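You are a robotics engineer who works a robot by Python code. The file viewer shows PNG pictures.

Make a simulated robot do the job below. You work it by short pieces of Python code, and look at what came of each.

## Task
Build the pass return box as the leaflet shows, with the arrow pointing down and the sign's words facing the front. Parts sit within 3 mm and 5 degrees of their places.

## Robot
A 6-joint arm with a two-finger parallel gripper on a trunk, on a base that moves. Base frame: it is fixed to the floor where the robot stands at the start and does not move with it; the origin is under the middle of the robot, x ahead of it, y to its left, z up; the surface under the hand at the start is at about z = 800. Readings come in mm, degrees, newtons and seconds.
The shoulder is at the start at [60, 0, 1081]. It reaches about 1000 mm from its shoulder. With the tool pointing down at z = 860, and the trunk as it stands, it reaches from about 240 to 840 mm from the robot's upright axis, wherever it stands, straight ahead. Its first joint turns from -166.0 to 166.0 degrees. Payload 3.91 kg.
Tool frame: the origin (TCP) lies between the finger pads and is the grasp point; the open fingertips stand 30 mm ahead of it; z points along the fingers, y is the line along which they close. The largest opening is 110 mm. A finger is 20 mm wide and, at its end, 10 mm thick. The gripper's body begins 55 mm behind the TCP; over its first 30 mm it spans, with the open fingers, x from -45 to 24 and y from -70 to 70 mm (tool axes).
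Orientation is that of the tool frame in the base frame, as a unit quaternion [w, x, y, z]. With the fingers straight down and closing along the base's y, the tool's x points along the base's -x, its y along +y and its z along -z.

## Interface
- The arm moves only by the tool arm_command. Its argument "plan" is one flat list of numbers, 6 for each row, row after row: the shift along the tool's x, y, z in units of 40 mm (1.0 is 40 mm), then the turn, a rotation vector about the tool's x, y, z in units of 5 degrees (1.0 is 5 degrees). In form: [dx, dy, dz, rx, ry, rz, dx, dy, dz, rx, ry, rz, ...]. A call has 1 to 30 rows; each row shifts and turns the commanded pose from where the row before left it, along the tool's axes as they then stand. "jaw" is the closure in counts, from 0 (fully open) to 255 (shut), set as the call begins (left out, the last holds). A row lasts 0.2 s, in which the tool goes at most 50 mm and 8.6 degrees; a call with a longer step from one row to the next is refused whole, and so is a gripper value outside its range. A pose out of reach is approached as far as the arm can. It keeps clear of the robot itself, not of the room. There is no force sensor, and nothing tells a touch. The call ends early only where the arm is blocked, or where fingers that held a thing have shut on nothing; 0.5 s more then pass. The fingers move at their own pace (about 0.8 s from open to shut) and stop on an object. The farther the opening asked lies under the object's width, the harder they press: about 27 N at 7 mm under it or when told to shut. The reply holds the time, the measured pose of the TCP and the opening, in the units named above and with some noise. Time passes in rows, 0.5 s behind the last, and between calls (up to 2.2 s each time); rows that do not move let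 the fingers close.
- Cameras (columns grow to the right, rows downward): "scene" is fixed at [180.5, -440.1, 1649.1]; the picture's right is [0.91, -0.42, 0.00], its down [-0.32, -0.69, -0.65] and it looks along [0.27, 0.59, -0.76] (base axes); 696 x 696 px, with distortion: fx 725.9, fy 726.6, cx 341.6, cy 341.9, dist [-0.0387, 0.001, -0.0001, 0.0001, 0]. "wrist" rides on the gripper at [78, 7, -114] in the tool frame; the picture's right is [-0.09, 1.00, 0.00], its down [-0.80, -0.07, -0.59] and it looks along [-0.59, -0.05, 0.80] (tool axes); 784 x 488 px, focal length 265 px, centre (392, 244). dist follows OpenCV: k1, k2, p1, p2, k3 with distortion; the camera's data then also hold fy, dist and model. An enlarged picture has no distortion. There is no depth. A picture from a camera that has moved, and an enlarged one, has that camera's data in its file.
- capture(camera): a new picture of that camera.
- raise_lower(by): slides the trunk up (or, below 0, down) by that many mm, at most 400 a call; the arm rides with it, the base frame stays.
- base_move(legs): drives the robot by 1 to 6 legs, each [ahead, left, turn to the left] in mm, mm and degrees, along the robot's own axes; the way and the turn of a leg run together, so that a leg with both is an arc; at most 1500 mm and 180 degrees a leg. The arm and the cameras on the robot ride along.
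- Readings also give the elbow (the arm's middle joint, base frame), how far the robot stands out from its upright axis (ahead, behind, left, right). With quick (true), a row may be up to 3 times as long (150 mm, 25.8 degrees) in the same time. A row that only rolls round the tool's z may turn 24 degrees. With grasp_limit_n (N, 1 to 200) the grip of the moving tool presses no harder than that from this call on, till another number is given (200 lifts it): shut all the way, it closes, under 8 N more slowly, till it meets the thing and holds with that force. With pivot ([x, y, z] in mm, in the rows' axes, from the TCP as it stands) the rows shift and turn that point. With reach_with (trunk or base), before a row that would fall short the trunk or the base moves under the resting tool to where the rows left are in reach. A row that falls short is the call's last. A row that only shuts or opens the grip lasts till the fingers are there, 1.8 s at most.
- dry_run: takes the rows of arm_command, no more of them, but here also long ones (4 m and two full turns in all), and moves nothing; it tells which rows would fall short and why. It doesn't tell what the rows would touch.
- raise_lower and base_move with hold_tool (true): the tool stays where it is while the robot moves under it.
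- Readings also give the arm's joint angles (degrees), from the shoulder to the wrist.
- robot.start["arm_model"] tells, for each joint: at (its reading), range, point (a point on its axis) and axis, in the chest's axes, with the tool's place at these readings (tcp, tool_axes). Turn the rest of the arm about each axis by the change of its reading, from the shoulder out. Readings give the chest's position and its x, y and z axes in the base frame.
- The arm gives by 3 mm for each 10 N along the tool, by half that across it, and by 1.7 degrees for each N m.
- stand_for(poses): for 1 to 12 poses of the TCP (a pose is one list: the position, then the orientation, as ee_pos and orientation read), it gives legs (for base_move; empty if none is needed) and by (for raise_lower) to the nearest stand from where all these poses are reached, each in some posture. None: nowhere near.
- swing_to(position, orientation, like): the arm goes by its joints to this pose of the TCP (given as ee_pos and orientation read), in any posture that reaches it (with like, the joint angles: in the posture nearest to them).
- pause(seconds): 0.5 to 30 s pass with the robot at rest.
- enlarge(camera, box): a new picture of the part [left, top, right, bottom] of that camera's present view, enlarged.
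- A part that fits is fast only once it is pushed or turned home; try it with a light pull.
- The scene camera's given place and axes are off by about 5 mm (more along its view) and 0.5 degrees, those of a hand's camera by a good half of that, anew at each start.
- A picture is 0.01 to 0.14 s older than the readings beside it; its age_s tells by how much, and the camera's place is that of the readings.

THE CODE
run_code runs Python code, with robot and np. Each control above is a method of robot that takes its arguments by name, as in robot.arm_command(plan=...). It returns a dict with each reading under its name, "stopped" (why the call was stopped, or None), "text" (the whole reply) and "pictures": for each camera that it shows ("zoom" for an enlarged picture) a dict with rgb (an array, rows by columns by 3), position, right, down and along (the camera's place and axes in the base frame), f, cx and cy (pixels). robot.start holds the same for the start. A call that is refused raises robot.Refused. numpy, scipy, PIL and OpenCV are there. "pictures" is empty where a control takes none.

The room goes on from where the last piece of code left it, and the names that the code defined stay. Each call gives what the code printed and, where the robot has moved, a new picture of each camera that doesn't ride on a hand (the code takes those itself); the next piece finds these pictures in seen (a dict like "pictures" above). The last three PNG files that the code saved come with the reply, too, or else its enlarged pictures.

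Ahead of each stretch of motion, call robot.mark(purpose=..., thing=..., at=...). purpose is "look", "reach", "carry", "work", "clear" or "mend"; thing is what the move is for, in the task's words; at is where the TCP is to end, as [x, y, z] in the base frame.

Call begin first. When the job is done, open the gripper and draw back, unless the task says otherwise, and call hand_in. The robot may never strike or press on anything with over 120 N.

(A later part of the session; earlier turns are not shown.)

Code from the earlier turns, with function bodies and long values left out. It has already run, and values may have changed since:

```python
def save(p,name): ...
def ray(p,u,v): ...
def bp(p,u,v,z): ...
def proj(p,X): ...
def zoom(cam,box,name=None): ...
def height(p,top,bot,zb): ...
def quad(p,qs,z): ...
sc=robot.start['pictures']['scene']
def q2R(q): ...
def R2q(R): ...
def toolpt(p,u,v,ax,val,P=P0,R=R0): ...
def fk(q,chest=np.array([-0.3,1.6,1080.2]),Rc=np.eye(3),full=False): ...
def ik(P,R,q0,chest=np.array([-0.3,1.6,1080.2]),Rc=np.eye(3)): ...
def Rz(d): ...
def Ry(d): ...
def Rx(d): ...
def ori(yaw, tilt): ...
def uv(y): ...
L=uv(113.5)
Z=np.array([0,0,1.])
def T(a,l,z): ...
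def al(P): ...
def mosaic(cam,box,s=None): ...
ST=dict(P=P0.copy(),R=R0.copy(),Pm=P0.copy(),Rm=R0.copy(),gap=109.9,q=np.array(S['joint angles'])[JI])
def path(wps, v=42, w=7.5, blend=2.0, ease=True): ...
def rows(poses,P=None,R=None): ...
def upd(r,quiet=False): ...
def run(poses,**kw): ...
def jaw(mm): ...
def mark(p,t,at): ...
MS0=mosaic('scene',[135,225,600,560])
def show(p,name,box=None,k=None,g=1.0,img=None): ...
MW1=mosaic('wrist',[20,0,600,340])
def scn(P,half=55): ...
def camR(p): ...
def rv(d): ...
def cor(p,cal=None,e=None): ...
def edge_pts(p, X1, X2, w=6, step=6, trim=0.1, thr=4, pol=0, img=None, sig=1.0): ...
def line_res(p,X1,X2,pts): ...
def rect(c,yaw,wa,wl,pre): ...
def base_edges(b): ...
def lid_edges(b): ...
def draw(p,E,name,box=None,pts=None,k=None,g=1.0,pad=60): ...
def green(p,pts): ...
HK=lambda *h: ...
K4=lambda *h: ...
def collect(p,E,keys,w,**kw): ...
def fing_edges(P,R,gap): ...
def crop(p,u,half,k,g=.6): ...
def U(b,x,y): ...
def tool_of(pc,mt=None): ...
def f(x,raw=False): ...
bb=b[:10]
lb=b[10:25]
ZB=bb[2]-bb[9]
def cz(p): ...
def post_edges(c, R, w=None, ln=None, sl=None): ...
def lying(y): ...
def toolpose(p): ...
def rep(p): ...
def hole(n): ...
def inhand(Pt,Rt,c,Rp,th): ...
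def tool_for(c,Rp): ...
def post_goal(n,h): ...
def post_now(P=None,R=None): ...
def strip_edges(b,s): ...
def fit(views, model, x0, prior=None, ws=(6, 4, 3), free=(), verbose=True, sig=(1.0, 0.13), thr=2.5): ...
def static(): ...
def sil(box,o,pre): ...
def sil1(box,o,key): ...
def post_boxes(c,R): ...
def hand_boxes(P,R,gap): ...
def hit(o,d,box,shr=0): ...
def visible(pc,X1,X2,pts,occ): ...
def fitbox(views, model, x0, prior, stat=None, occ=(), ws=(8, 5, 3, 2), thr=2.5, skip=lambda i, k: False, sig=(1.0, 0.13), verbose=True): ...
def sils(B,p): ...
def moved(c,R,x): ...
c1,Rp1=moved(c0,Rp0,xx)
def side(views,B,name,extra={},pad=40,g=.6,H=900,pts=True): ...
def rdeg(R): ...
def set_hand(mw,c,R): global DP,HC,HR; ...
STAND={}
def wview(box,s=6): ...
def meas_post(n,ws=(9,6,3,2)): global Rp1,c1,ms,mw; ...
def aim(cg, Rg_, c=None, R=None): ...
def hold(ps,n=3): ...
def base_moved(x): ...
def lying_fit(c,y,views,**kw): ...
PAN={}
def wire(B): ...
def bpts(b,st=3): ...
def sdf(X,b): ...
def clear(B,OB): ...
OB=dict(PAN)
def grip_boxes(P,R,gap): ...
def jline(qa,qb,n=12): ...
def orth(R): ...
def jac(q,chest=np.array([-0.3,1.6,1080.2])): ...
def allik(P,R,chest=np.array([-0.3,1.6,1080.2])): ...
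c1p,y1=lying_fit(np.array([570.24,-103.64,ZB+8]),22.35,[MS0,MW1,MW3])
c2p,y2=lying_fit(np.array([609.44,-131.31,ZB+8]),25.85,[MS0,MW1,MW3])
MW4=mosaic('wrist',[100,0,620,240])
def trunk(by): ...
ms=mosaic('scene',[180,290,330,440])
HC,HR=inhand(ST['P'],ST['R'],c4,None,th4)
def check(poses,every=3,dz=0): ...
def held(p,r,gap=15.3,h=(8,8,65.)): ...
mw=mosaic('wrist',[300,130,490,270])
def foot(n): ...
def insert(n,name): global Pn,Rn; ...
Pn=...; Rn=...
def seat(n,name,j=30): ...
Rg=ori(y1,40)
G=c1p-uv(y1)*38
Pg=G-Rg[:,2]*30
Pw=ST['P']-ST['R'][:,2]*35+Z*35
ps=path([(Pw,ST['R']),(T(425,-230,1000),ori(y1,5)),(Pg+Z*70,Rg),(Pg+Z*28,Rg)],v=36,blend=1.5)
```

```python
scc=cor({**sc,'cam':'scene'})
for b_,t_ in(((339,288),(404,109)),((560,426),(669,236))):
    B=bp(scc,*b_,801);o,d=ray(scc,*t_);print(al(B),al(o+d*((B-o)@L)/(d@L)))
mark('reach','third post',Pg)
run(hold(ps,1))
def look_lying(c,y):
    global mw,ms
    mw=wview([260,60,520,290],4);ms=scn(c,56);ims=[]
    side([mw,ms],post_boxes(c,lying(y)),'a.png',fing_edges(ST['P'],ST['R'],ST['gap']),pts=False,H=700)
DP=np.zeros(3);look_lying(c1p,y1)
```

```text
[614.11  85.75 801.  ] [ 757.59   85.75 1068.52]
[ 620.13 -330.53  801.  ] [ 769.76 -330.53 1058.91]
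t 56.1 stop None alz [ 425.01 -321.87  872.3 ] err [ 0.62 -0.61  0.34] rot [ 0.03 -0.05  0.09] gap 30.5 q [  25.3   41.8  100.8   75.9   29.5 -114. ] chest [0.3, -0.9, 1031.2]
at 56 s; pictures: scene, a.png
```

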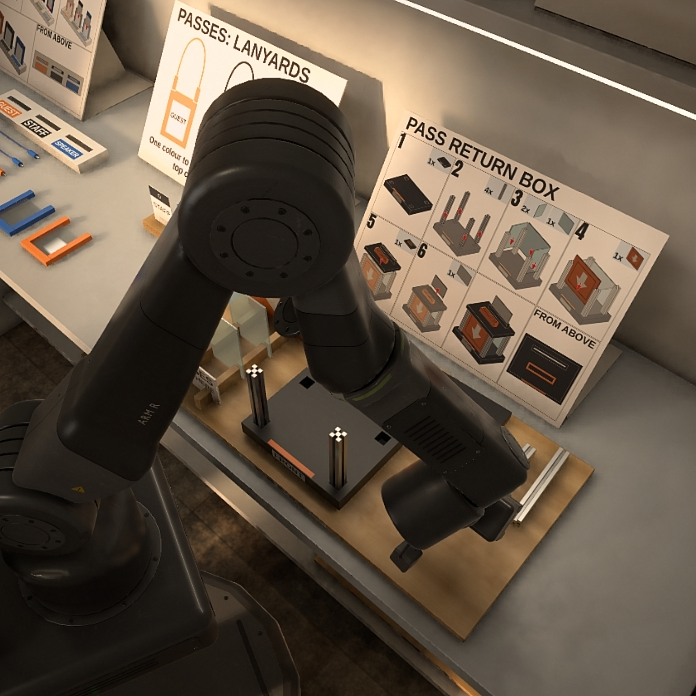

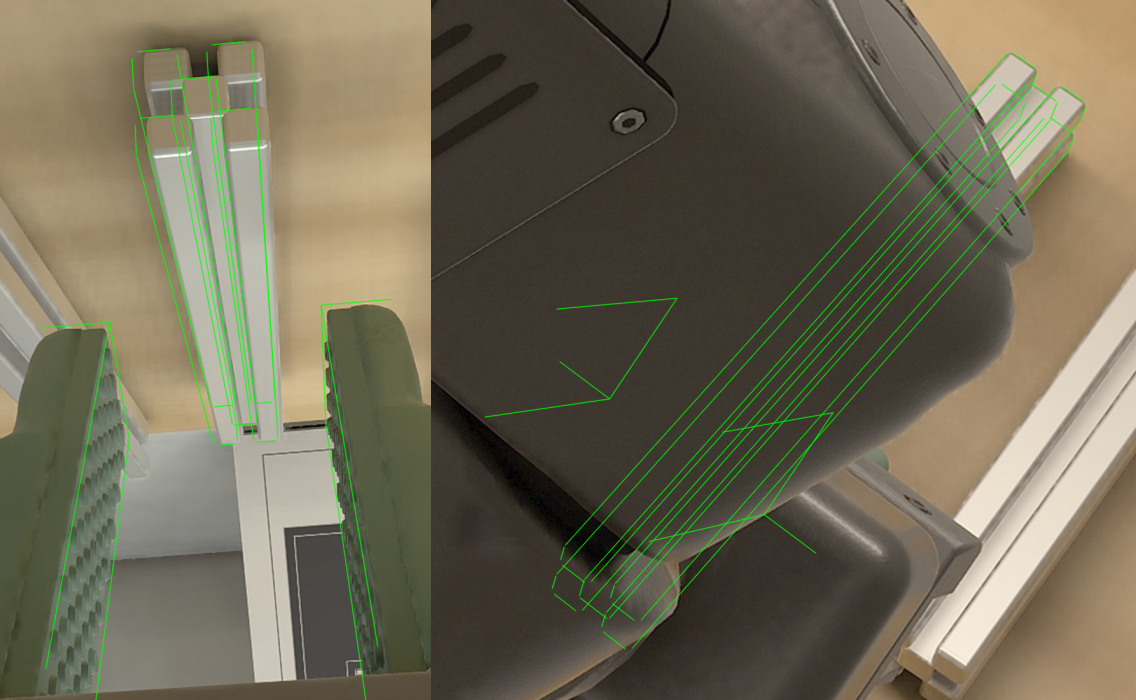

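```python
def grab_and_carry(c,n,name):
    global HC,HR,DP
    run(hold(path([(Pg,Rg)],v=12),1))
    run([(ST['P'],ST['R'])],jaw=255)
    assert 14<ST['gap']<17
    HC,HR=inhand(ST['P'],ST['R'],c,None,40);print(HC)
    Pi,Ri=post_goal(n,3.5)
    ps=path([(Pg+Z*95,Rg),(Pi+Z*40,Ri),(Pi,Ri)],v=32)
    cl=[clear(held(p,r),OB) for p,r in ps];print(cl)
    assert min(x[0] for x in cl[:-2])>12
    mark('carry',name,post_goal(n,-18)[0])
    run(hold(ps,min(5,30-len(ps))))
    DP=np.zeros(3);meas_post(n,ws=(14,9,5,3,2))
grab_and_carry(c1p,'RL','third post')
```

```text
t 57.2 stop None alz [ 423.96 -323.27  844.4 ] err [-0.43 -2.01  0.44] rot [ 0.07 -0.06 -0.01] gap 30.5 q [  26.5   46.   100.4   81.9   29.4 -122. ] chest [0.4, -1.1, 1031.2]
t 58.0 stop None alz [ 423.92 -323.36  844.7 ] err [-0.47 -2.1   0.74] rot [ 0.18 -0.08  0.03] gap 15.2 q [  26.5   46.   100.4   81.7   29.4 -121.7] chest [0.4, -1.0, 1031.2]
[-28.82   0.    54.78]
[(26.9, 'tp', 'lid'), (38.0, 'tp', 'lid'), (52.1, 'part', 'lid'), (56.1, 'part', 'lid'), (47.3, 'part', 'lid'), (37.9, 'part', 'lid'), (30.0, 'part', 'lid'), (23.4, 'part', 'lid'), (18.4, 'part', 'lid'), (15.1, 'part', 'lid'), (13.7, 'part', 'lid'), (14.4, 'part', 'lid'), (21.0, 'part', 'lid'), (31.5, 'part', 'base'), (38.4, 'part', 'base'), (29.7, 'part', 'base'), (11.4, 'part', 'base'), (3.5, 'part', 'base')]
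t 63.3 stop None alz [441.84 -29.1  960.1 ] err [-0.08 -0.19 -1.11] rot [-0.37  0.07 -0.3 ] gap 15.2 q [-29.7  48.   79.4   4.8 102.3   5.4] chest [1.1, 0.4, 1030.2]
 view 0 34 edges {'r-+x-+': 1.4, 'r--z-+': 1.1, 'bL': -1.1} [ 0.21 -0.22 -0.14  0.04 -0.05  0.05]
 view 1 23 edges {} 
 x [-0.92  0.67 -0.74  0.14  0.01 -0.29] sd [0.06 0.06 0.12 0.04 0.04 0.14]
cam-tool minus cmd [0.08 0.88 0.33] [-0.33 -0.06 -0.19]
foot-hole [-0.95  0.66  2.88] top [ -0.92   0.89 132.88] rot [-0.1   0.01 -0.46] HC [-28.84   0.15  56.19]
at 63 s; pictures: scene, a.png
```

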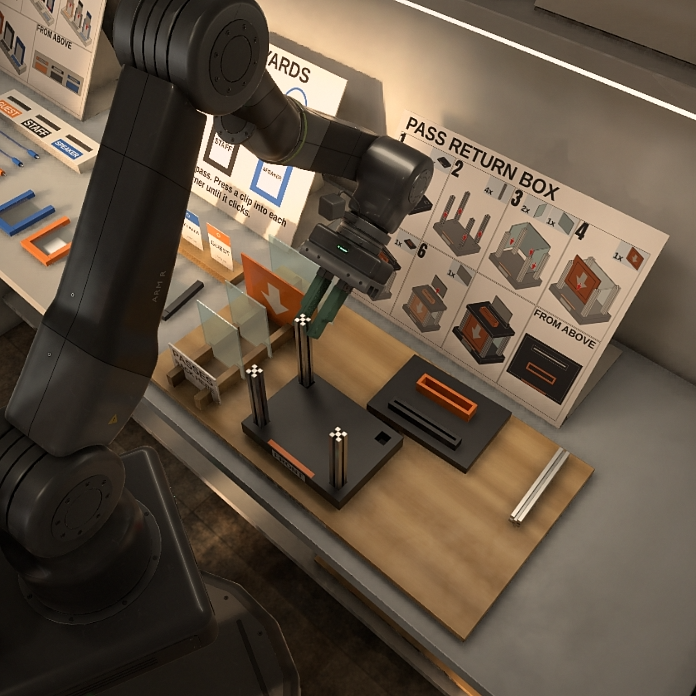

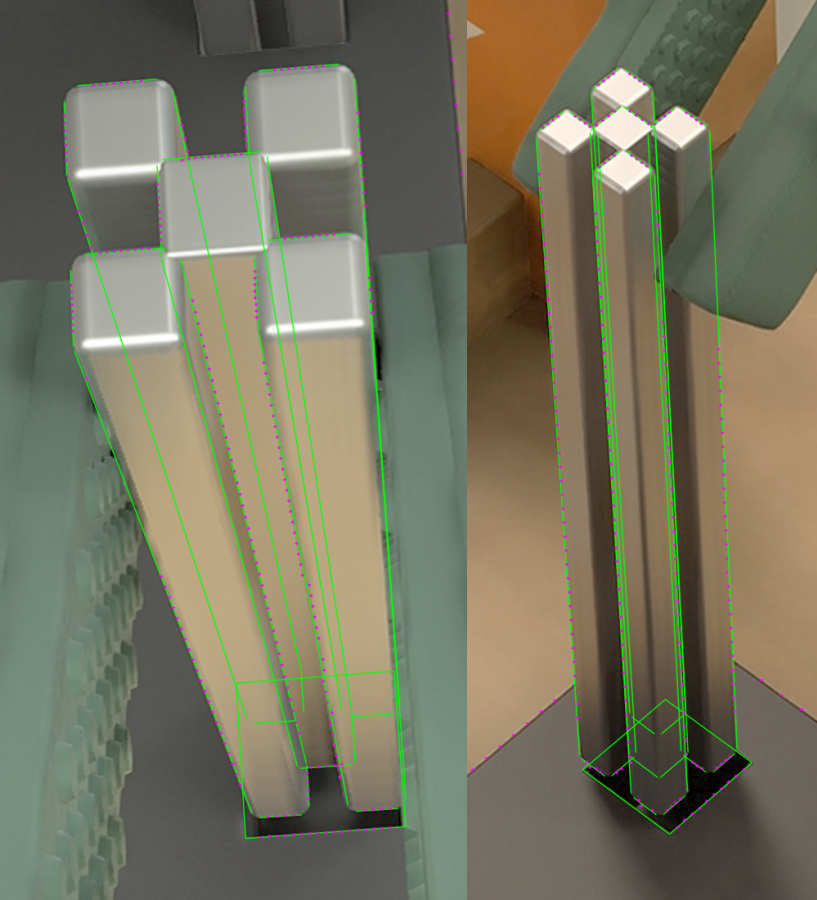

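```python
def centre_and_enter(n):
    for it in range(3):
        if abs(foot(n)[:2]).max()<.42 and foot(n)[2]<2.5: break
        run(hold([(ST['P']-T(*(foot(n)*[.85,.85,1]))+Z*1.2,ST['R'])],3));meas_post(n)
    if abs(foot(n)[:2]).max()<.45:
        P,R=ST['P']-T(*(foot(n)*[.6,.6,1])),ST['R']
        run(hold([(P+Z*h,R) for h in (.4,-1,-3.5)],2));meas_post(n)
    return foot(n)[2]<-2.5
if centre_and_enter('RL'): seat('RL','third post')
```

```text
t 64.2 stop None alz [442.62 -31.07 959.2 ] err [-0.11 -1.6  -0.33] rot [-0.42  0.08 -0.15] gap 15.2 q [-29.6  48.2  79.1   4.7 102.3   5.3] chest [1.1, 0.4, 1030.2]
 view 0 33 edges {'r++z-+': 1.3, 'r-+x-+': 1.2, 'r-+z-+': 1.1, 'r--z-+': 1.2, 'bL': -0.9} [-1.21 -1.    0.4   0.08  0.05  0.07]
 view 1 21 edges {} 
 x [-0.36 -1.21 -0.26 -0.02 -0.04 -0.07] sd [0.07 0.07 0.14 0.05 0.04 0.13]
cam-tool minus cmd [ 0.3  -0.51  0.36] [-0.32  0.01 -0.23]
foot-hole [-0.14 -1.27  0.87] top [ -0.09  -1.08 130.87] rot [-0.09  0.03 -0.55] HC [-29.05   0.13  56.54]
t 65.1 stop None alz [443.04 -29.62 959.6 ] err [ 0.18 -1.23 -0.26] rot [-0.42  0.08 -0.15] gap 15.2 q [-29.7  48.1  79.2   4.8 102.4   5.4] chest [1.1, 0.4, 1030.2]
 view 0 34 edges {'r++z-+': 1.2, 'r-+x-+': 1.2, 'r-+z-+': 1.0, 'r--z-+': 1.2, 'bF': 0.9} [-1.54 -0.21  0.48  0.07  0.09  0.15]
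 view 1 21 edges {} 
 x [-0.87 -0.01  0.36 -0.03  0.04  0.05] sd [0.06 0.06 0.12 0.04 0.04 0.13]
cam-tool minus cmd [-0.36 -0.61  0.55] [-0.32 -0.02 -0.22]
foot-hole [-0.58 -0.28  1.46] top [ -0.58  -0.09 131.46] rot [-0.09 -0.   -0.53] HC [-29.01   0.13  56.47]
t 66.0 stop None alz [443.75 -29.49 959.3 ] err [ 0.4  -1.34 -0.3 ] rot [-0.42  0.08 -0.15] gap 15.2 q [-29.8  48.2  79.2   4.8 102.3   5.4] chest [1.1, 0.5, 1030.2]
 view 0 33 edges {'r++z-+': 1.3, 'r-+x-+': 1.2, 'r-+z-+': 1.1, 'r--z-+': 1.2, 'bL': -1.0} [-1.31 -0.36  0.44  0.08  0.01  0.08]
 view 1 21 edges {} 
 x [-0.44  0.04 -0.26 -0.04 -0.02 -0.01] sd [0.07 0.07 0.14 0.05 0.04 0.13]
cam-tool minus cmd [-0.5  -0.55  0.14] [-0.34  0.01 -0.23]
foot-hole [-0.31 -0.03  0.75] top [ -0.26   0.21 130.75] rot [-0.11  0.02 -0.55] HC [-29.03   0.12  56.52]
t 67.1 stop None alz [443.29 -29.29 953.8 ] err [-0.24 -1.16 -1.55] rot [-0.34 -0.04 -0.18] gap 15.2 q [-29.8  48.6  79.2   4.8 101.8   5.4] chest [1.1, 0.5, 1030.2]
 view 0 34 edges {'r++y+-': -1.3, 'r++z-+': 1.3, 'r-+x-+': 1.2, 'r-+z-+': 1.1, 'r--z-+': 1.2, 'bF': 0.9} [-1.22 -1.06 -0.52  0.04  0.11  0.06]
 view 1 17 edges {} 
 x [-0.38 -0.04 -0.16 -0.06  0.07 -0.  ] sd [0.07 0.07 0.18 0.06 0.06 0.14]
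cam-tool minus cmd [-0.4  -0.38  0.05] [-0.34 -0.02 -0.22]
foot-hole [ 0.01  0.11 -3.59] top [  0.03   0.4  126.41] rot [-0.13  0.01 -0.52] HC [-29.02   0.11  56.52]
t 69.0 stop None alz [444.05 -29.29 940.1 ] err [ 0.53 -1.04 -0.03] rot [-0.32  0.06 -0.19] gap 15.2 q [-29.7  50.1  79.4   4.8 100.3   5.1] chest [1.0, 0.4, 1030.2]
 view 0 29 edges {'r++z-+': 1.2, 'r-+x-+': 1.1, 'r-+z-+': 0.9, 'r--z-+': 1.0, 'bL': -1.0} [-1.03 -0.82 -0.55 -0.06 -0.06  0.09]
 view 1 18 edges {} 
 x [ 0.1  -0.15  0.34 -0.07 -0.2  -0.03] sd [0.11 0.08 0.19 0.08 0.12 0.14]
cam-tool minus cmd [-0.12 -0.38  0.73] [-0.25  0.09 -0.19]
foot-hole [  0.49   0.32 -18.11] top [  0.29   0.25 111.89] rot [ 0.03 -0.09 -0.53] HC [-29.18   0.18  56.38]
t 69.8 stop None alz [444.28 -28.52 939.9 ] err [ 0.76 -0.26 -0.23] rot [-0.32  0.06 -0.19] gap 30.6 q [-29.8  50.2  79.4   4.8 100.2   5.2] chest [1.1, 0.5, 1030.2]
at 70 s; pictures: scene, a.png
```

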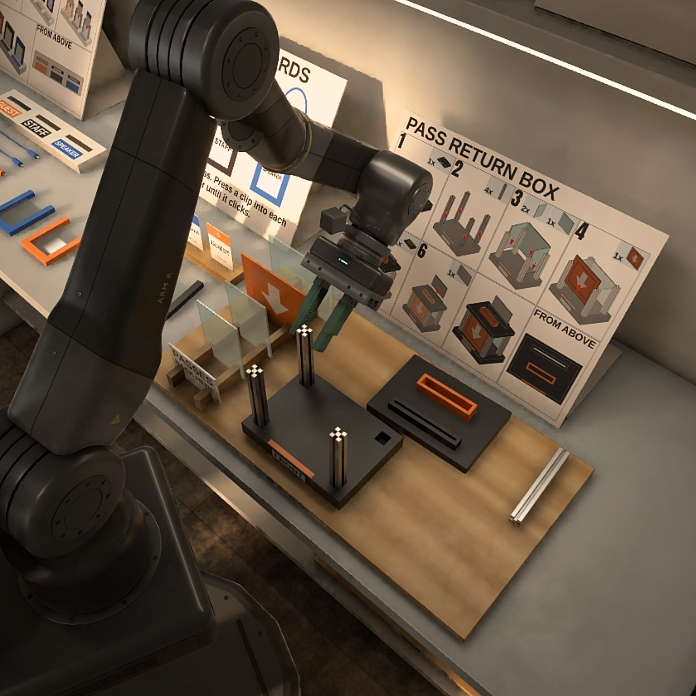

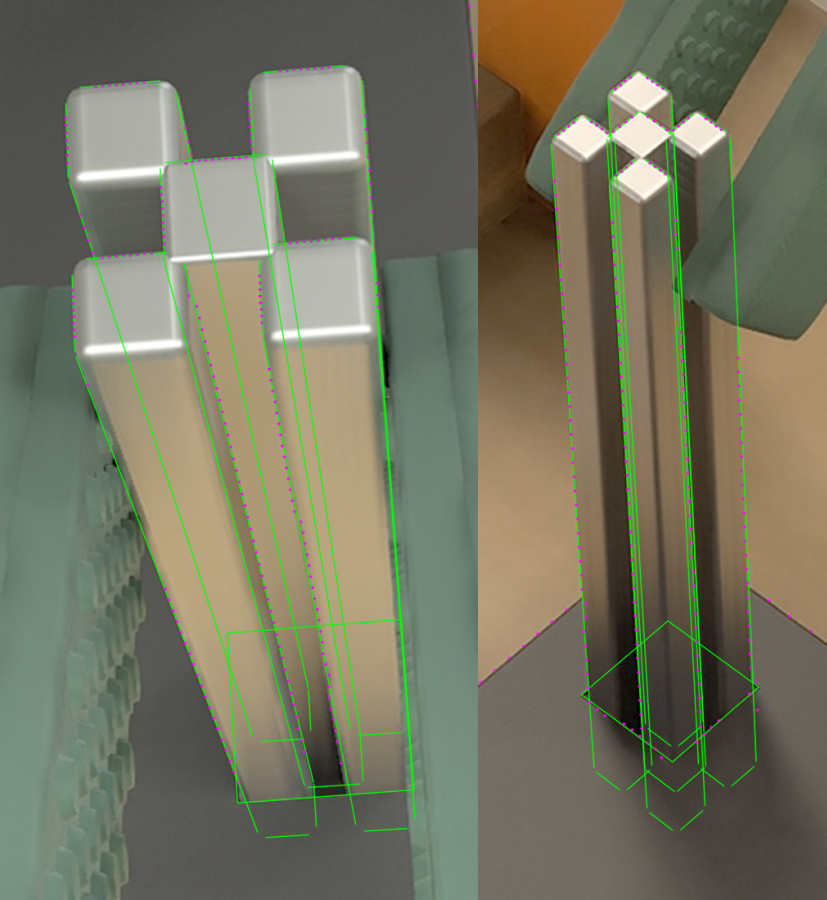

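```python
Rg=ori(y2,40);G=c2p-uv(y2)*38;G[2]=ZB+8.1;Pg=G-Rg[:,2]*30+L*.4
Pw=ST['P']-ST['R'][:,2]*28+Z*25
ps=path([(Pw,ST['R']),(T(460,-240,985),ori(y2,0)),(Pg+Z*70,Rg),(Pg+Z*28,Rg)],v=36,blend=1.5);check(ps,3)
cl=[clear(grip_boxes(p,r,30),OB) for p,r in ps];print(cl)
assert min(x[0] for x in cl[1:])>8
mark('reach','fourth post',Pg)
run(hold(ps,1));DP=np.zeros(3);look_lying(c2p,y2)
```

```text
0 [451.11 -28.26 955.36] [-29.96  49.5   77.31   5.01 102.96   5.35] dq 2.8 e 0.0
3 [463.5  -90.86 983.68] [-23.59  41.61  80.52  -0.26  93.07  -0.64] dq 7.1 e 0.0
6 [ 461.39 -180.82  984.48] [-12.57  33.77  88.56  -3.09  71.36 -11.48] dq 7.3 e 0.0
9 [ 458.01 -262.48  971.4 ] [  0.38  30.72  94.07   4.22  48.73 -29.04] dq 7.7 e 0.0
12 [ 452.43 -329.68  934.16] [ 15.22  34.9   94.71  35.11  33.13 -68.15] dq 16.7 e 0.0
15 [ 449.39 -365.66  880.27] [  25.6    44.2    92.18   64.59   33.88 -104.34] dq 4.4 e 0.0
16 [ 449.39 -365.66  871.76] [  25.78   45.3    92.09   65.91   33.56 -106.09] dq 1.8 e 0.0
[(6.3, 'tm', 'RL'), (18.3, 'tp', 'RL'), (22.1, 'tp', 'RL'), (36.0, 'tp', 'RL'), (62.5, 'tp', 'RL'), (91.5, 'tp', 'RL'), (107.8, 'tp', 'FR'), (107.9, 'tm', 'lid'), (104.7, 'tm', 'lid'), (95.6, 'tp', 'lid'), (83.1, 'tp', 'lid'), (70.5, 'tp', 'lid'), (63.6, 'tp', 'lid'), (66.8, 'tp', 'lid'), (66.4, 'tp', 'lid'), (61.9, 'tp', 'lid'), (60.8, 'fp', 'lid')]
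t 74.2 stop None alz [ 450.01 -366.43  872.2 ] err [ 0.61 -0.77  0.44] rot [-0.16 -0.04 -0.29] gap 30.6 q [  26.    45.4   92.    66.    33.6 -106.2] chest [-0.1, -0.5, 1030.8]
at 74 s; pictures: scene, a.png
```

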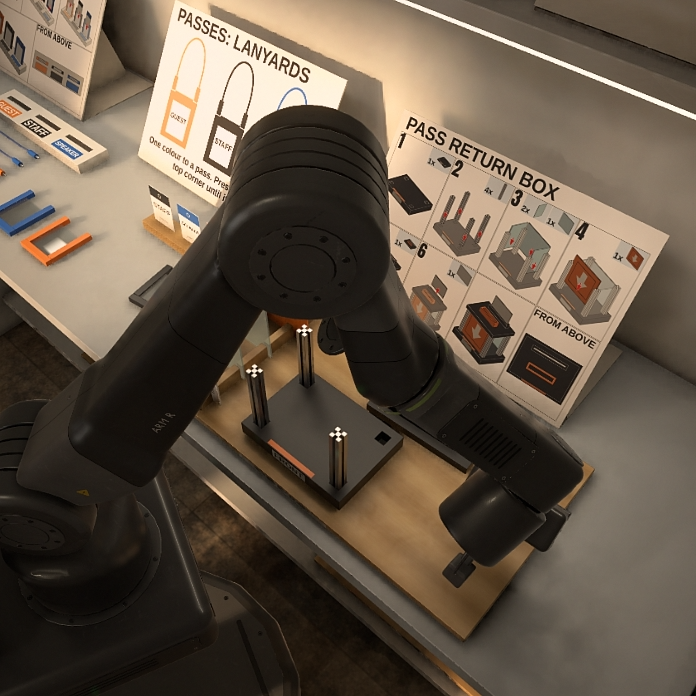

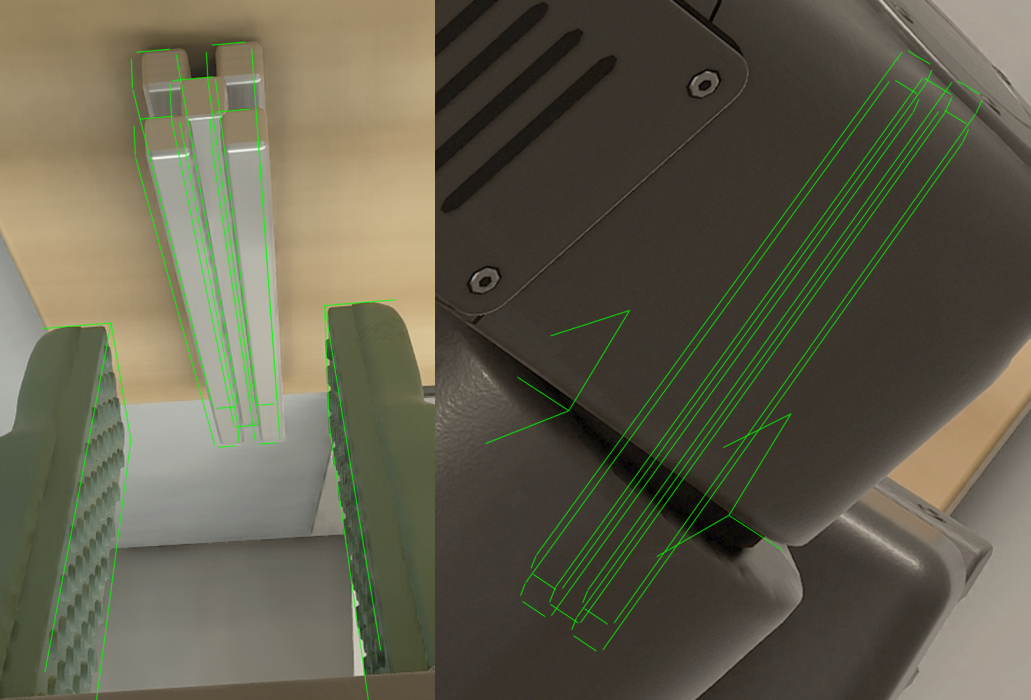

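```python
run(hold(path([(Pg,Rg)],v=12),1))
run([(ST['P'],ST['R'])],jaw=255)
assert 14<ST['gap']<17
HC,HR=inhand(ST['P']+T(-.7,0,1.0),ST['R'],c2p,None,40);print(HC)
Pi,Ri=post_goal('RR',3.5);Pi=Pi+L*.3
ps=path([(Pg+Z*105,Rg),(Pi+Z*45,Ri),(Pi,Ri)],v=32)
cl=[clear(held(p,r),OB) for p,r in ps];print(cl)
assert min(x[0] for x in cl[:-2])>12
mark('carry','fourth post',post_goal('RR',-18)[0])
run(hold(ps,4))
DP=np.zeros(3);meas_post('RR',ws=(14,9,5,3,2))
```

```text
t 75.3 stop None alz [ 450.04 -367.86  844.8 ] err [ 0.65 -2.2   1.04] rot [-0.08 -0.2  -0.24] gap 30.6 q [  26.6   49.    91.5   70.3   32.8 -111.9] chest [0.0, -0.7, 1030.8]
t 76.1 stop None alz [ 450.15 -366.6   845.  ] err [ 0.76 -0.94  1.24] rot [-0.06 -0.06 -0.26] gap 15.4 q [  26.5   49.    91.5   70.2   32.7 -111.6] chest [-0.1, -0.6, 1030.8]
[-28.81   0.    55.84]
[(64.7, 'fp', 'lid'), (70.7, 'tp', 'lid'), (80.5, 'tp', 'lid'), (88.9, 'tp', 'lid'), (84.1, 'part', 'lid'), (68.5, 'part', 'lid'), (51.7, 'part', 'lid'), (37.3, 'part', 'lid'), (28.2, 'part', 'lid'), (23.5, 'part', 'lid'), (20.7, 'part', 'lid'), (19.8, 'part', 'lid'), (20.8, 'part', 'lid'), (24.7, 'part', 'lid'), (32.2, 'part', 'lid'), (40.9, 'part', 'lid'), (29.5, 'part', 'base'), (11.2, 'part', 'base'), (3.5, 'part', 'base')]
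t 81.4 stop None alz [ 442.87 -171.19  961.9 ] err [ 0.11 -2.58  0.01] rot [-0.07  0.05  0.09] gap 15.4 q [-15.   50.   77.1  -6.7 102.4  -6.9] chest [1.3, 0.7, 1031.0]
 view 0 30 edges {'r++z+-': -1.1, 'r++z-+': 1.1, 'r-+x-+': 1.3, 'r--z+-': 0.9, 'r--z-+': 1.1, 'bR': -1.3, 'bF': 1.0} [-1.64 -0.1   1.24 -0.    0.11  0.07]
 view 1 23 edges {} 
 x [-0.54 -0.39  1.36  0.3   0.06 -0.25] sd [0.07 0.06 0.16 0.04 0.05 0.14]
cam-tool minus cmd [ 0.13 -0.98  0.04] [-0.08  0.01 -0.09]
foot-hole [-0.05 -0.27  4.53] top [ -0.06  -0.76 134.53] rot [ 0.22 -0.01 -0.36] HC [-27.94   0.21  55.33]
at 81 s; pictures: scene, a.png
```

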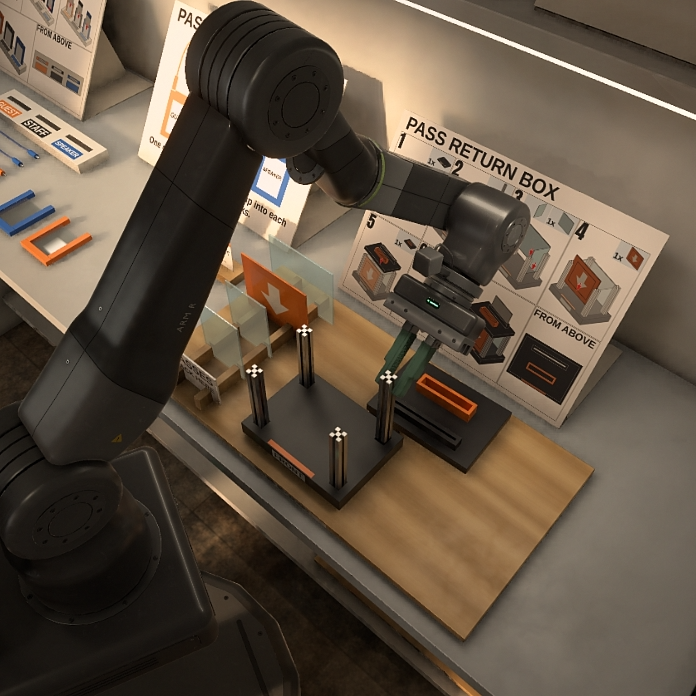

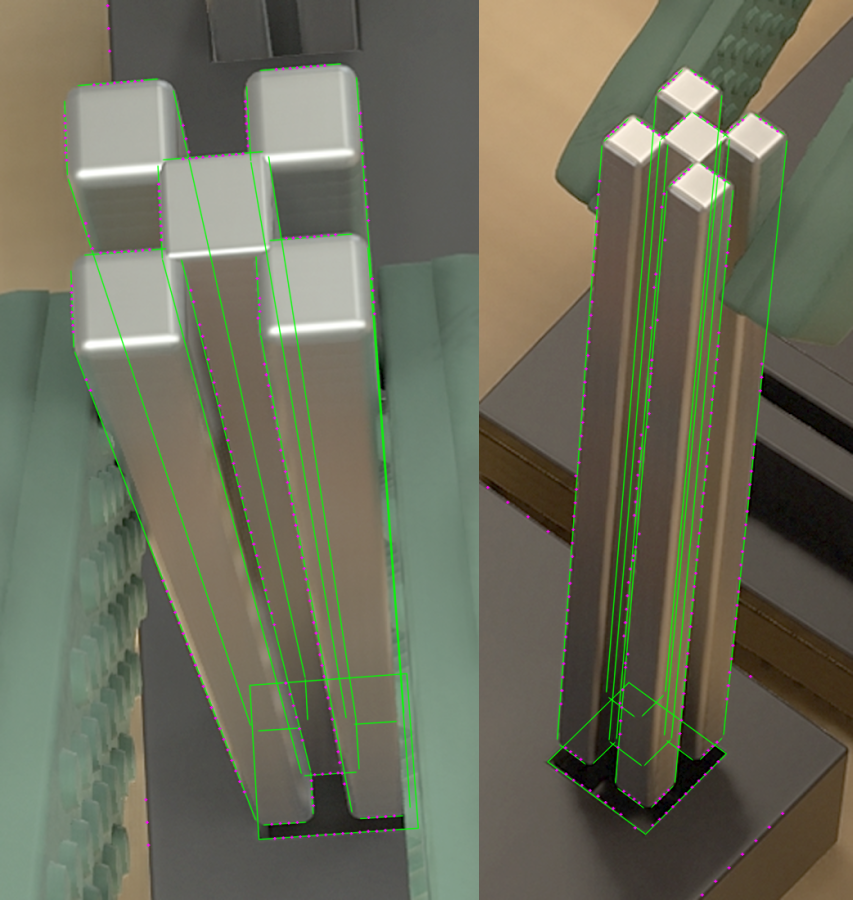

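```python
if centre_and_enter('RR'): seat('RR','fourth post',j=26)
```

```text
t 82.3 stop None alz [ 443.53 -170.93  958.4 ] err [ 0.73 -2.55 -0.16] rot [-0.07  0.05  0.09] gap 15.4 q [-15.   50.4  77.   -6.6 102.1  -6.8] chest [1.3, 0.8, 1031.0]
 view 0 30 edges {'r++z+-': -1.0, 'r++z-+': 1.2, 'r-+x-+': 1.3, 'r--z-+': 1.0, 'bR': -1.3, 'bF': 1.0} [-1.1  -0.81  0.45  0.03  0.01  0.03]
 view 1 23 edges {} 
 x [-0.22 -0.53  0.05 -0.   -0.01 -0.05] sd [0.08 0.07 0.17 0.04 0.05 0.14]
cam-tool minus cmd [ 0.35 -1.58  0.14] [-0.05  0.02 -0.1 ]
foot-hole [ 0.17 -0.61  1.16] top [  0.14  -1.14 131.16] rot [ 0.24 -0.01 -0.41] HC [-28.02   0.19  55.46]
t 83.2 stop None alz [ 444.54 -168.86  956.9 ] err [ 1.88 -0.99 -1.69] rot [-0.07  0.05  0.09] gap 15.4 q [-15.1  50.4  77.1  -6.6 102.1  -6.7] chest [1.3, 0.7, 1031.0]
 view 0 29 edges {'r++z+-': -0.9, 'r++z-+': 1.2, 'r-+x-+': 1.4, 'bR': -1.1, 'bF': 0.9} [-0.51 -0.31  1.09 -0.03 -0.06  0.04]
 view 1 23 edges {} 
 x [-0.12  0.66  0.22 -0.05 -0.03 -0.08] sd [0.1  0.08 0.2  0.04 0.05 0.14]
cam-tool minus cmd [ 0.34 -0.6   0.08] [-0.1   0.02 -0.07]
foot-hole [0.02 0.81 1.14] top [ -0.02   0.35 131.14] rot [ 0.2  -0.02 -0.47] HC [-28.02   0.2   55.46]
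t 84.1 stop None alz [ 442.2  -171.23  958.1 ] err [-0.43 -2.67 -0.55] rot [-0.07  0.05  0.09] gap 15.4 q [-15.   50.3  77.2  -6.6 102.   -6.8] chest [1.2, 0.8, 1031.0]
 view 0 30 edges {'r++z-+': 1.1, 'r-+x-+': 1.4, 'r--z-+': 1.0, 'bR': -1.4, 'bF': 0.9} [-1.1   0.03  0.16 -0.01  0.03 -0.01]
 view 1 20 edges {} 
 x [-0.64 -0.31  0.07 -0.04  0.02  0.02] sd [0.07 0.06 0.16 0.04 0.05 0.14]
cam-tool minus cmd [-0.13 -1.13  0.13] [-0.06  0.   -0.1 ]
foot-hole [-0.46 -0.37  1.22] top [ -0.53  -0.86 131.22] rot [ 0.21 -0.03 -0.44] HC [-28.02   0.17  55.48]
at 84 s; pictures: scene, a.png
```

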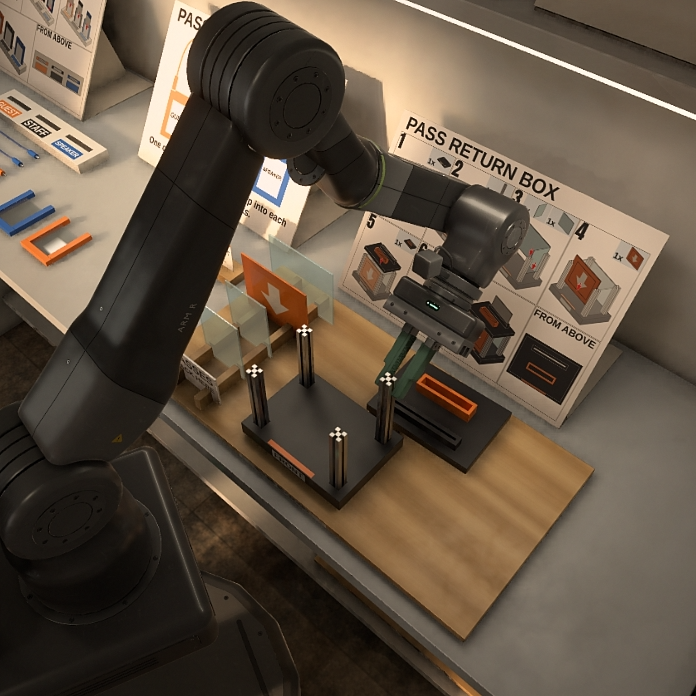

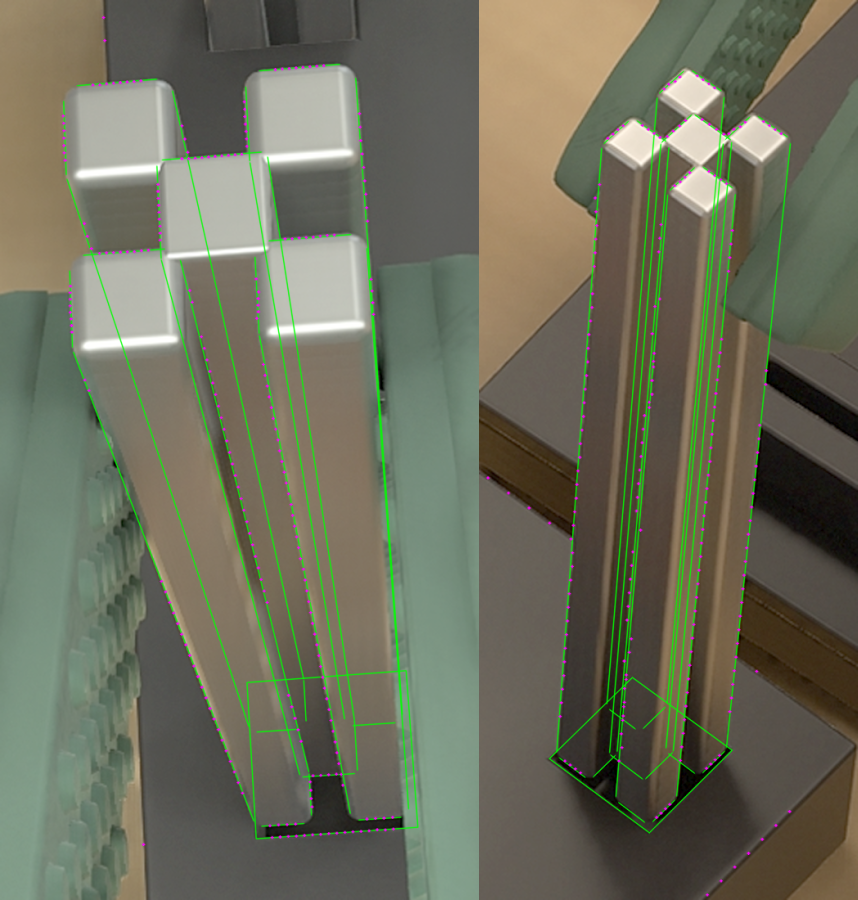

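```python
P,R=ST['P']+T(.25,.3,-1.2),ST['R']
run(hold([(P+Z*h,R) for h in (.4,-.5,-1.5,-3.2)],2));meas_post('RR')
if foot('RR')[2]<-2.3: seat('RR','fourth post',j=26)
```

```text
t 85.4 stop None alz [ 442.72 -170.04  953.6 ] err [-0.17 -1.78 -0.65] rot [-0.22  0.09  0.03] gap 15.4 q [-15.1  50.7  77.2  -6.6 101.5  -6.7] chest [1.3, 0.7, 1031.0]
 view 0 29 edges {'r++z-+': 1.1, 'r-+x-+': 1.5, 'r--z-+': 0.9, 'bR': -1.5, 'bF': 0.9} [-1.4  -0.79 -0.3   0.06  0.16  0.04]
 view 1 19 edges {'r--x--': -1.6} 
 x [-0.29  0.13  0.19  0.03  0.13 -0.01] sd [0.1  0.08 0.22 0.04 0.06 0.14]
cam-tool minus cmd [ 0.14 -0.95  0.34] [-0.1   0.01 -0.11]
foot-hole [-0.   -0.03 -2.89] top [  0.04  -0.36 127.11] rot [ 0.15  0.02 -0.45] HC [-27.97   0.15  55.44]
t 87.3 stop None alz [ 443.41 -171.21  938.7 ] err [ 0.54 -3.05  0.36] rot [-0.05  0.16  0.08] gap 15.4 q [-15.1  52.2  77.3  -6.5 100.   -6.5] chest [1.1, 0.8, 1031.0]
 view 0 24 edges {'r++z+-': -1.0, 'r-+x-+': 1.5, 'r--z-+': 1.0, 'bF': 0.9} [-1.53 -0.38  0.62 -0.08  0.17 -0.02]
 view 1 18 edges {} 
 x [-0.19  0.07  0.56  0.02 -0.07 -0.05] sd [0.18 0.12 0.23 0.06 0.12 0.14]
cam-tool minus cmd [ 0.31 -1.01  0.8 ] [-0.05  0.17 -0.12]
foot-hole [  0.35   0.21 -18.29] top [  0.19  -0.32 111.71] rot [ 0.24 -0.07 -0.47] HC [-28.14   0.2   55.25]
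t 88.1 stop None alz [ 442.76 -169.18  937.7 ] err [-0.11 -1.02 -0.64] rot [-0.05  0.16  0.08] gap 26.4 q [-15.1  52.3  77.5  -6.5 100.   -6.5] chest [1.2, 0.8, 1031.0]
at 88 s; pictures: scene, a.png
```

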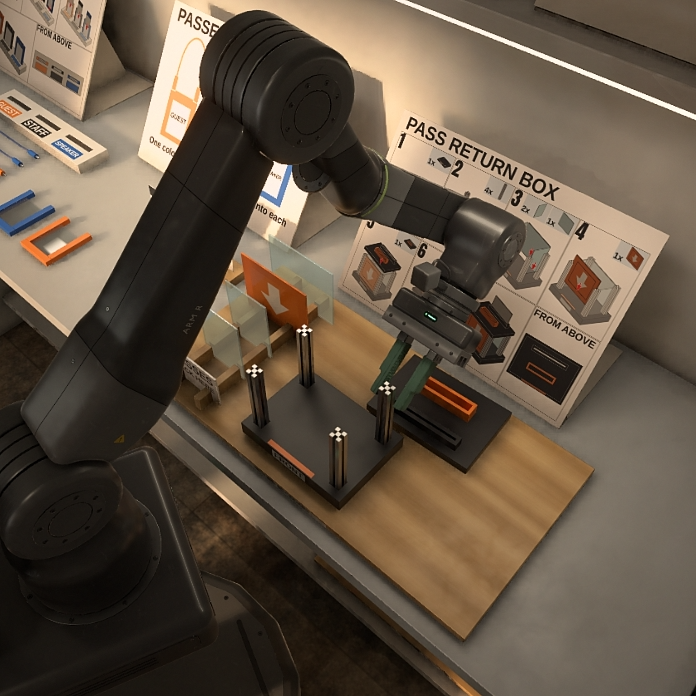

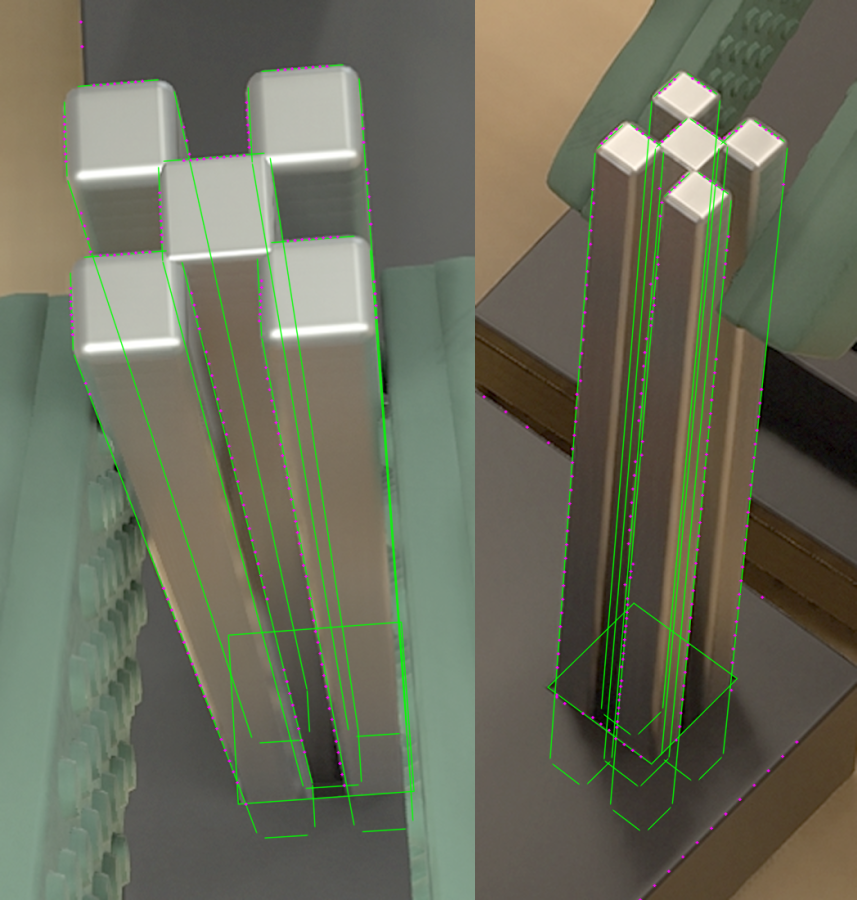

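```python
fit([(MW4,HK('RL','RR')+['bB','bL','bR']+K4('l','f'))],lambda x:{**static(),**lid_edges(lb)},[],free=[0],ws=(8,5,3))
RACK=[(T(425,l,ZB+12),Rz(23.5),np.array([135,7.5,14.]),0) for l in (69,123)]
DIM={'sign':(1.5,49.8,30),'s1':(1.5,41.2,55),'s2':(1.5,41.2,55),'front':(1.5,66.3,55),'back':(1.5,66.3,55)}
PAN2={}
for n in PAN:
    c,R,h,r=PAN[n];h=np.array(DIM[n]);c=c.copy()
    def model(x): 
        cc,RR=moved(c,R,np.r_[x[0],x[1],x[5],0,x[2],x[3]]);return {'pn':(cc,RR,h+[0,x[4],x[5]],.4)}
    x=fitbox([MS0,MW1,MW4],model,np.zeros(6),[2,2,1,.5,1,.5],occ=RACK+[PAN[m] for m in('front','sign') if m!=n],ws=(6,4,2),verbose=False)
    PAN2[n]=model(x)['pn'];b=PAN2[n];print(n,x,'top',al(b[0]+b[1][:,2]*b[2][2]),'bot',al(b[0]-b[1][:,2]*b[2][2]),2*b[2])
def pan_grasp(n,depth=25):
    c,R,h,r=PAN2[n];g=c-R[:,2]*(h[2]-14);g[2]=ZB+2*h[2]-depth+30
    return g+T(0,.4,0),ori(113.5,0)
Pg,Rg=pan_grasp('s1')
Pw=ST['P']-ST['R'][:,2]*22+Z*30
ps=path([(Pw,ST['R']),(T(430,-90,1010),ori(50,-35)),(Pg+Z*80,Rg),(Pg+Z*45,Rg)],v=36,blend=1.5);check(ps,3)
cl=[clear(grip_boxes(p,r,26.4),OB) for p,r in ps];print(cl)
assert min(x[0] for x in cl[1:])>8
mark('reach','first side panel',Pg)
run(hold(ps,2));DP=np.zeros(3)
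MW5=wview([150,0,640,290],4);MS5=mosaic('scene',[180,260,410,515])
E={}
for n,b in PAN2.items(): E.update(sil(b,cor(MW5)['position'],n))
draw(cor(MW5),E,'a.png',g=.7)
E={}
for n,b in PAN2.items(): E.update(sil(b,cor(MS5)['position'],n))
draw(cor(MS5),E,'b.png',g=.7)
```

```text
view 0 {'hRLF': (-1.0, 0.3)} 19 edges [ 0.04 -0.47  0.58 -0.13  0.09 -0.06]
 x [] sd []
sign [ 0.3   0.19 -0.05 -0.    0.08 -0.05] top [318.49  96.12 872.57] bot [318.55  96.12 812.68] [ 3.   99.75 59.89]
s1 [-0.41 -0.02  0.07  0.08  0.   -0.28] top [373.72  96.22 922.13] bot [373.6   96.22 812.68] [  3.    82.41 109.44]
s2 [ 0.62  0.08 -0.9  -0.09  0.12  0.25] top [426.91  96.26 923.17] bot [428.65  96.25 812.69] [  3.    82.65 110.5 ]
front [ 0.58 -0.11 -0.94 -0.01 -0.07  0.35] top [481.82  96.17 923.37] bot [483.64  96.17 812.69] [  3.   132.47 110.69]
back [-0.25  0.05  0.06 -0.19  0.15  0.1 ] top [538.97  96.47 922.88] bot [538.87  96.47 812.68] [  3.   132.91 110.19]
0 [ 449.11 -168.16  954.67] [-15.53  51.38  75.82  -6.31 102.44  -6.45] dq 2.4 e 0.0
3 [ 444.4  -127.87  996.66] [-22.67  41.92  82.44  -9.19  97.02 -12.47] dq 4.4 e 0.0
6 [ 424.45  -71.39 1009.36] [-32.39  32.15  93.01 -10.87  85.09 -20.44] dq 3.7 e 0.0
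9 [ 407.17  -14.44 1008.84] [-40.69  25.38 100.02  -8.47  74.8  -32.12] dq 4.0 e 0.0
12 [ 389.96   42.52 1007.96] [-48.61  19.68 105.43  -4.88  64.71 -44.56] dq 4.3 e 0.0
15 [373.96  95.46 999.73] [-55.36  16.55 109.68  -0.21  54.01 -57.64] dq 4.0 e 0.0
17 [373.61  96.62 972.13] [-55.49  19.74 111.72  -0.09  48.58 -57.95] dq 1.7 e 0.0
[(4.4, 'tm', 'RR'), (15.0, 'tm', 'RR'), (19.0, 'tm', 'RR'), (24.2, 'tm', 'RR'), (38.0, 'tm', 'RR'), (47.1, 'tp', 'RL'), (37.2, 'tp', 'RL'), (33.1, 'tp', 'RL'), (30.3, 'tm', 'RL'), (28.2, 'tm', 'RL'), (31.4, 'tm', 'RL'), (38.4, 'tm', 'RL'), (53.1, 'tm', 'RL'), (54.8, 'tp', 's1'), (55.1, 'tp', 's1'), (48.4, 'tm', 's1'), (30.3, 'tm', 's1'), (22.5, 'tm', 's1')]
t 92.6 stop None alz [372.84  96.1  971.  ] err [-0.77 -0.52 -1.13] rot [-0.19  0.29 -0.24] gap 26.4 q [-55.   19.6 111.9   0.   48.7 -58.3] chest [0.0, 0.7, 1030.9]
at 93 s; pictures: scene, a.png, b.png
```

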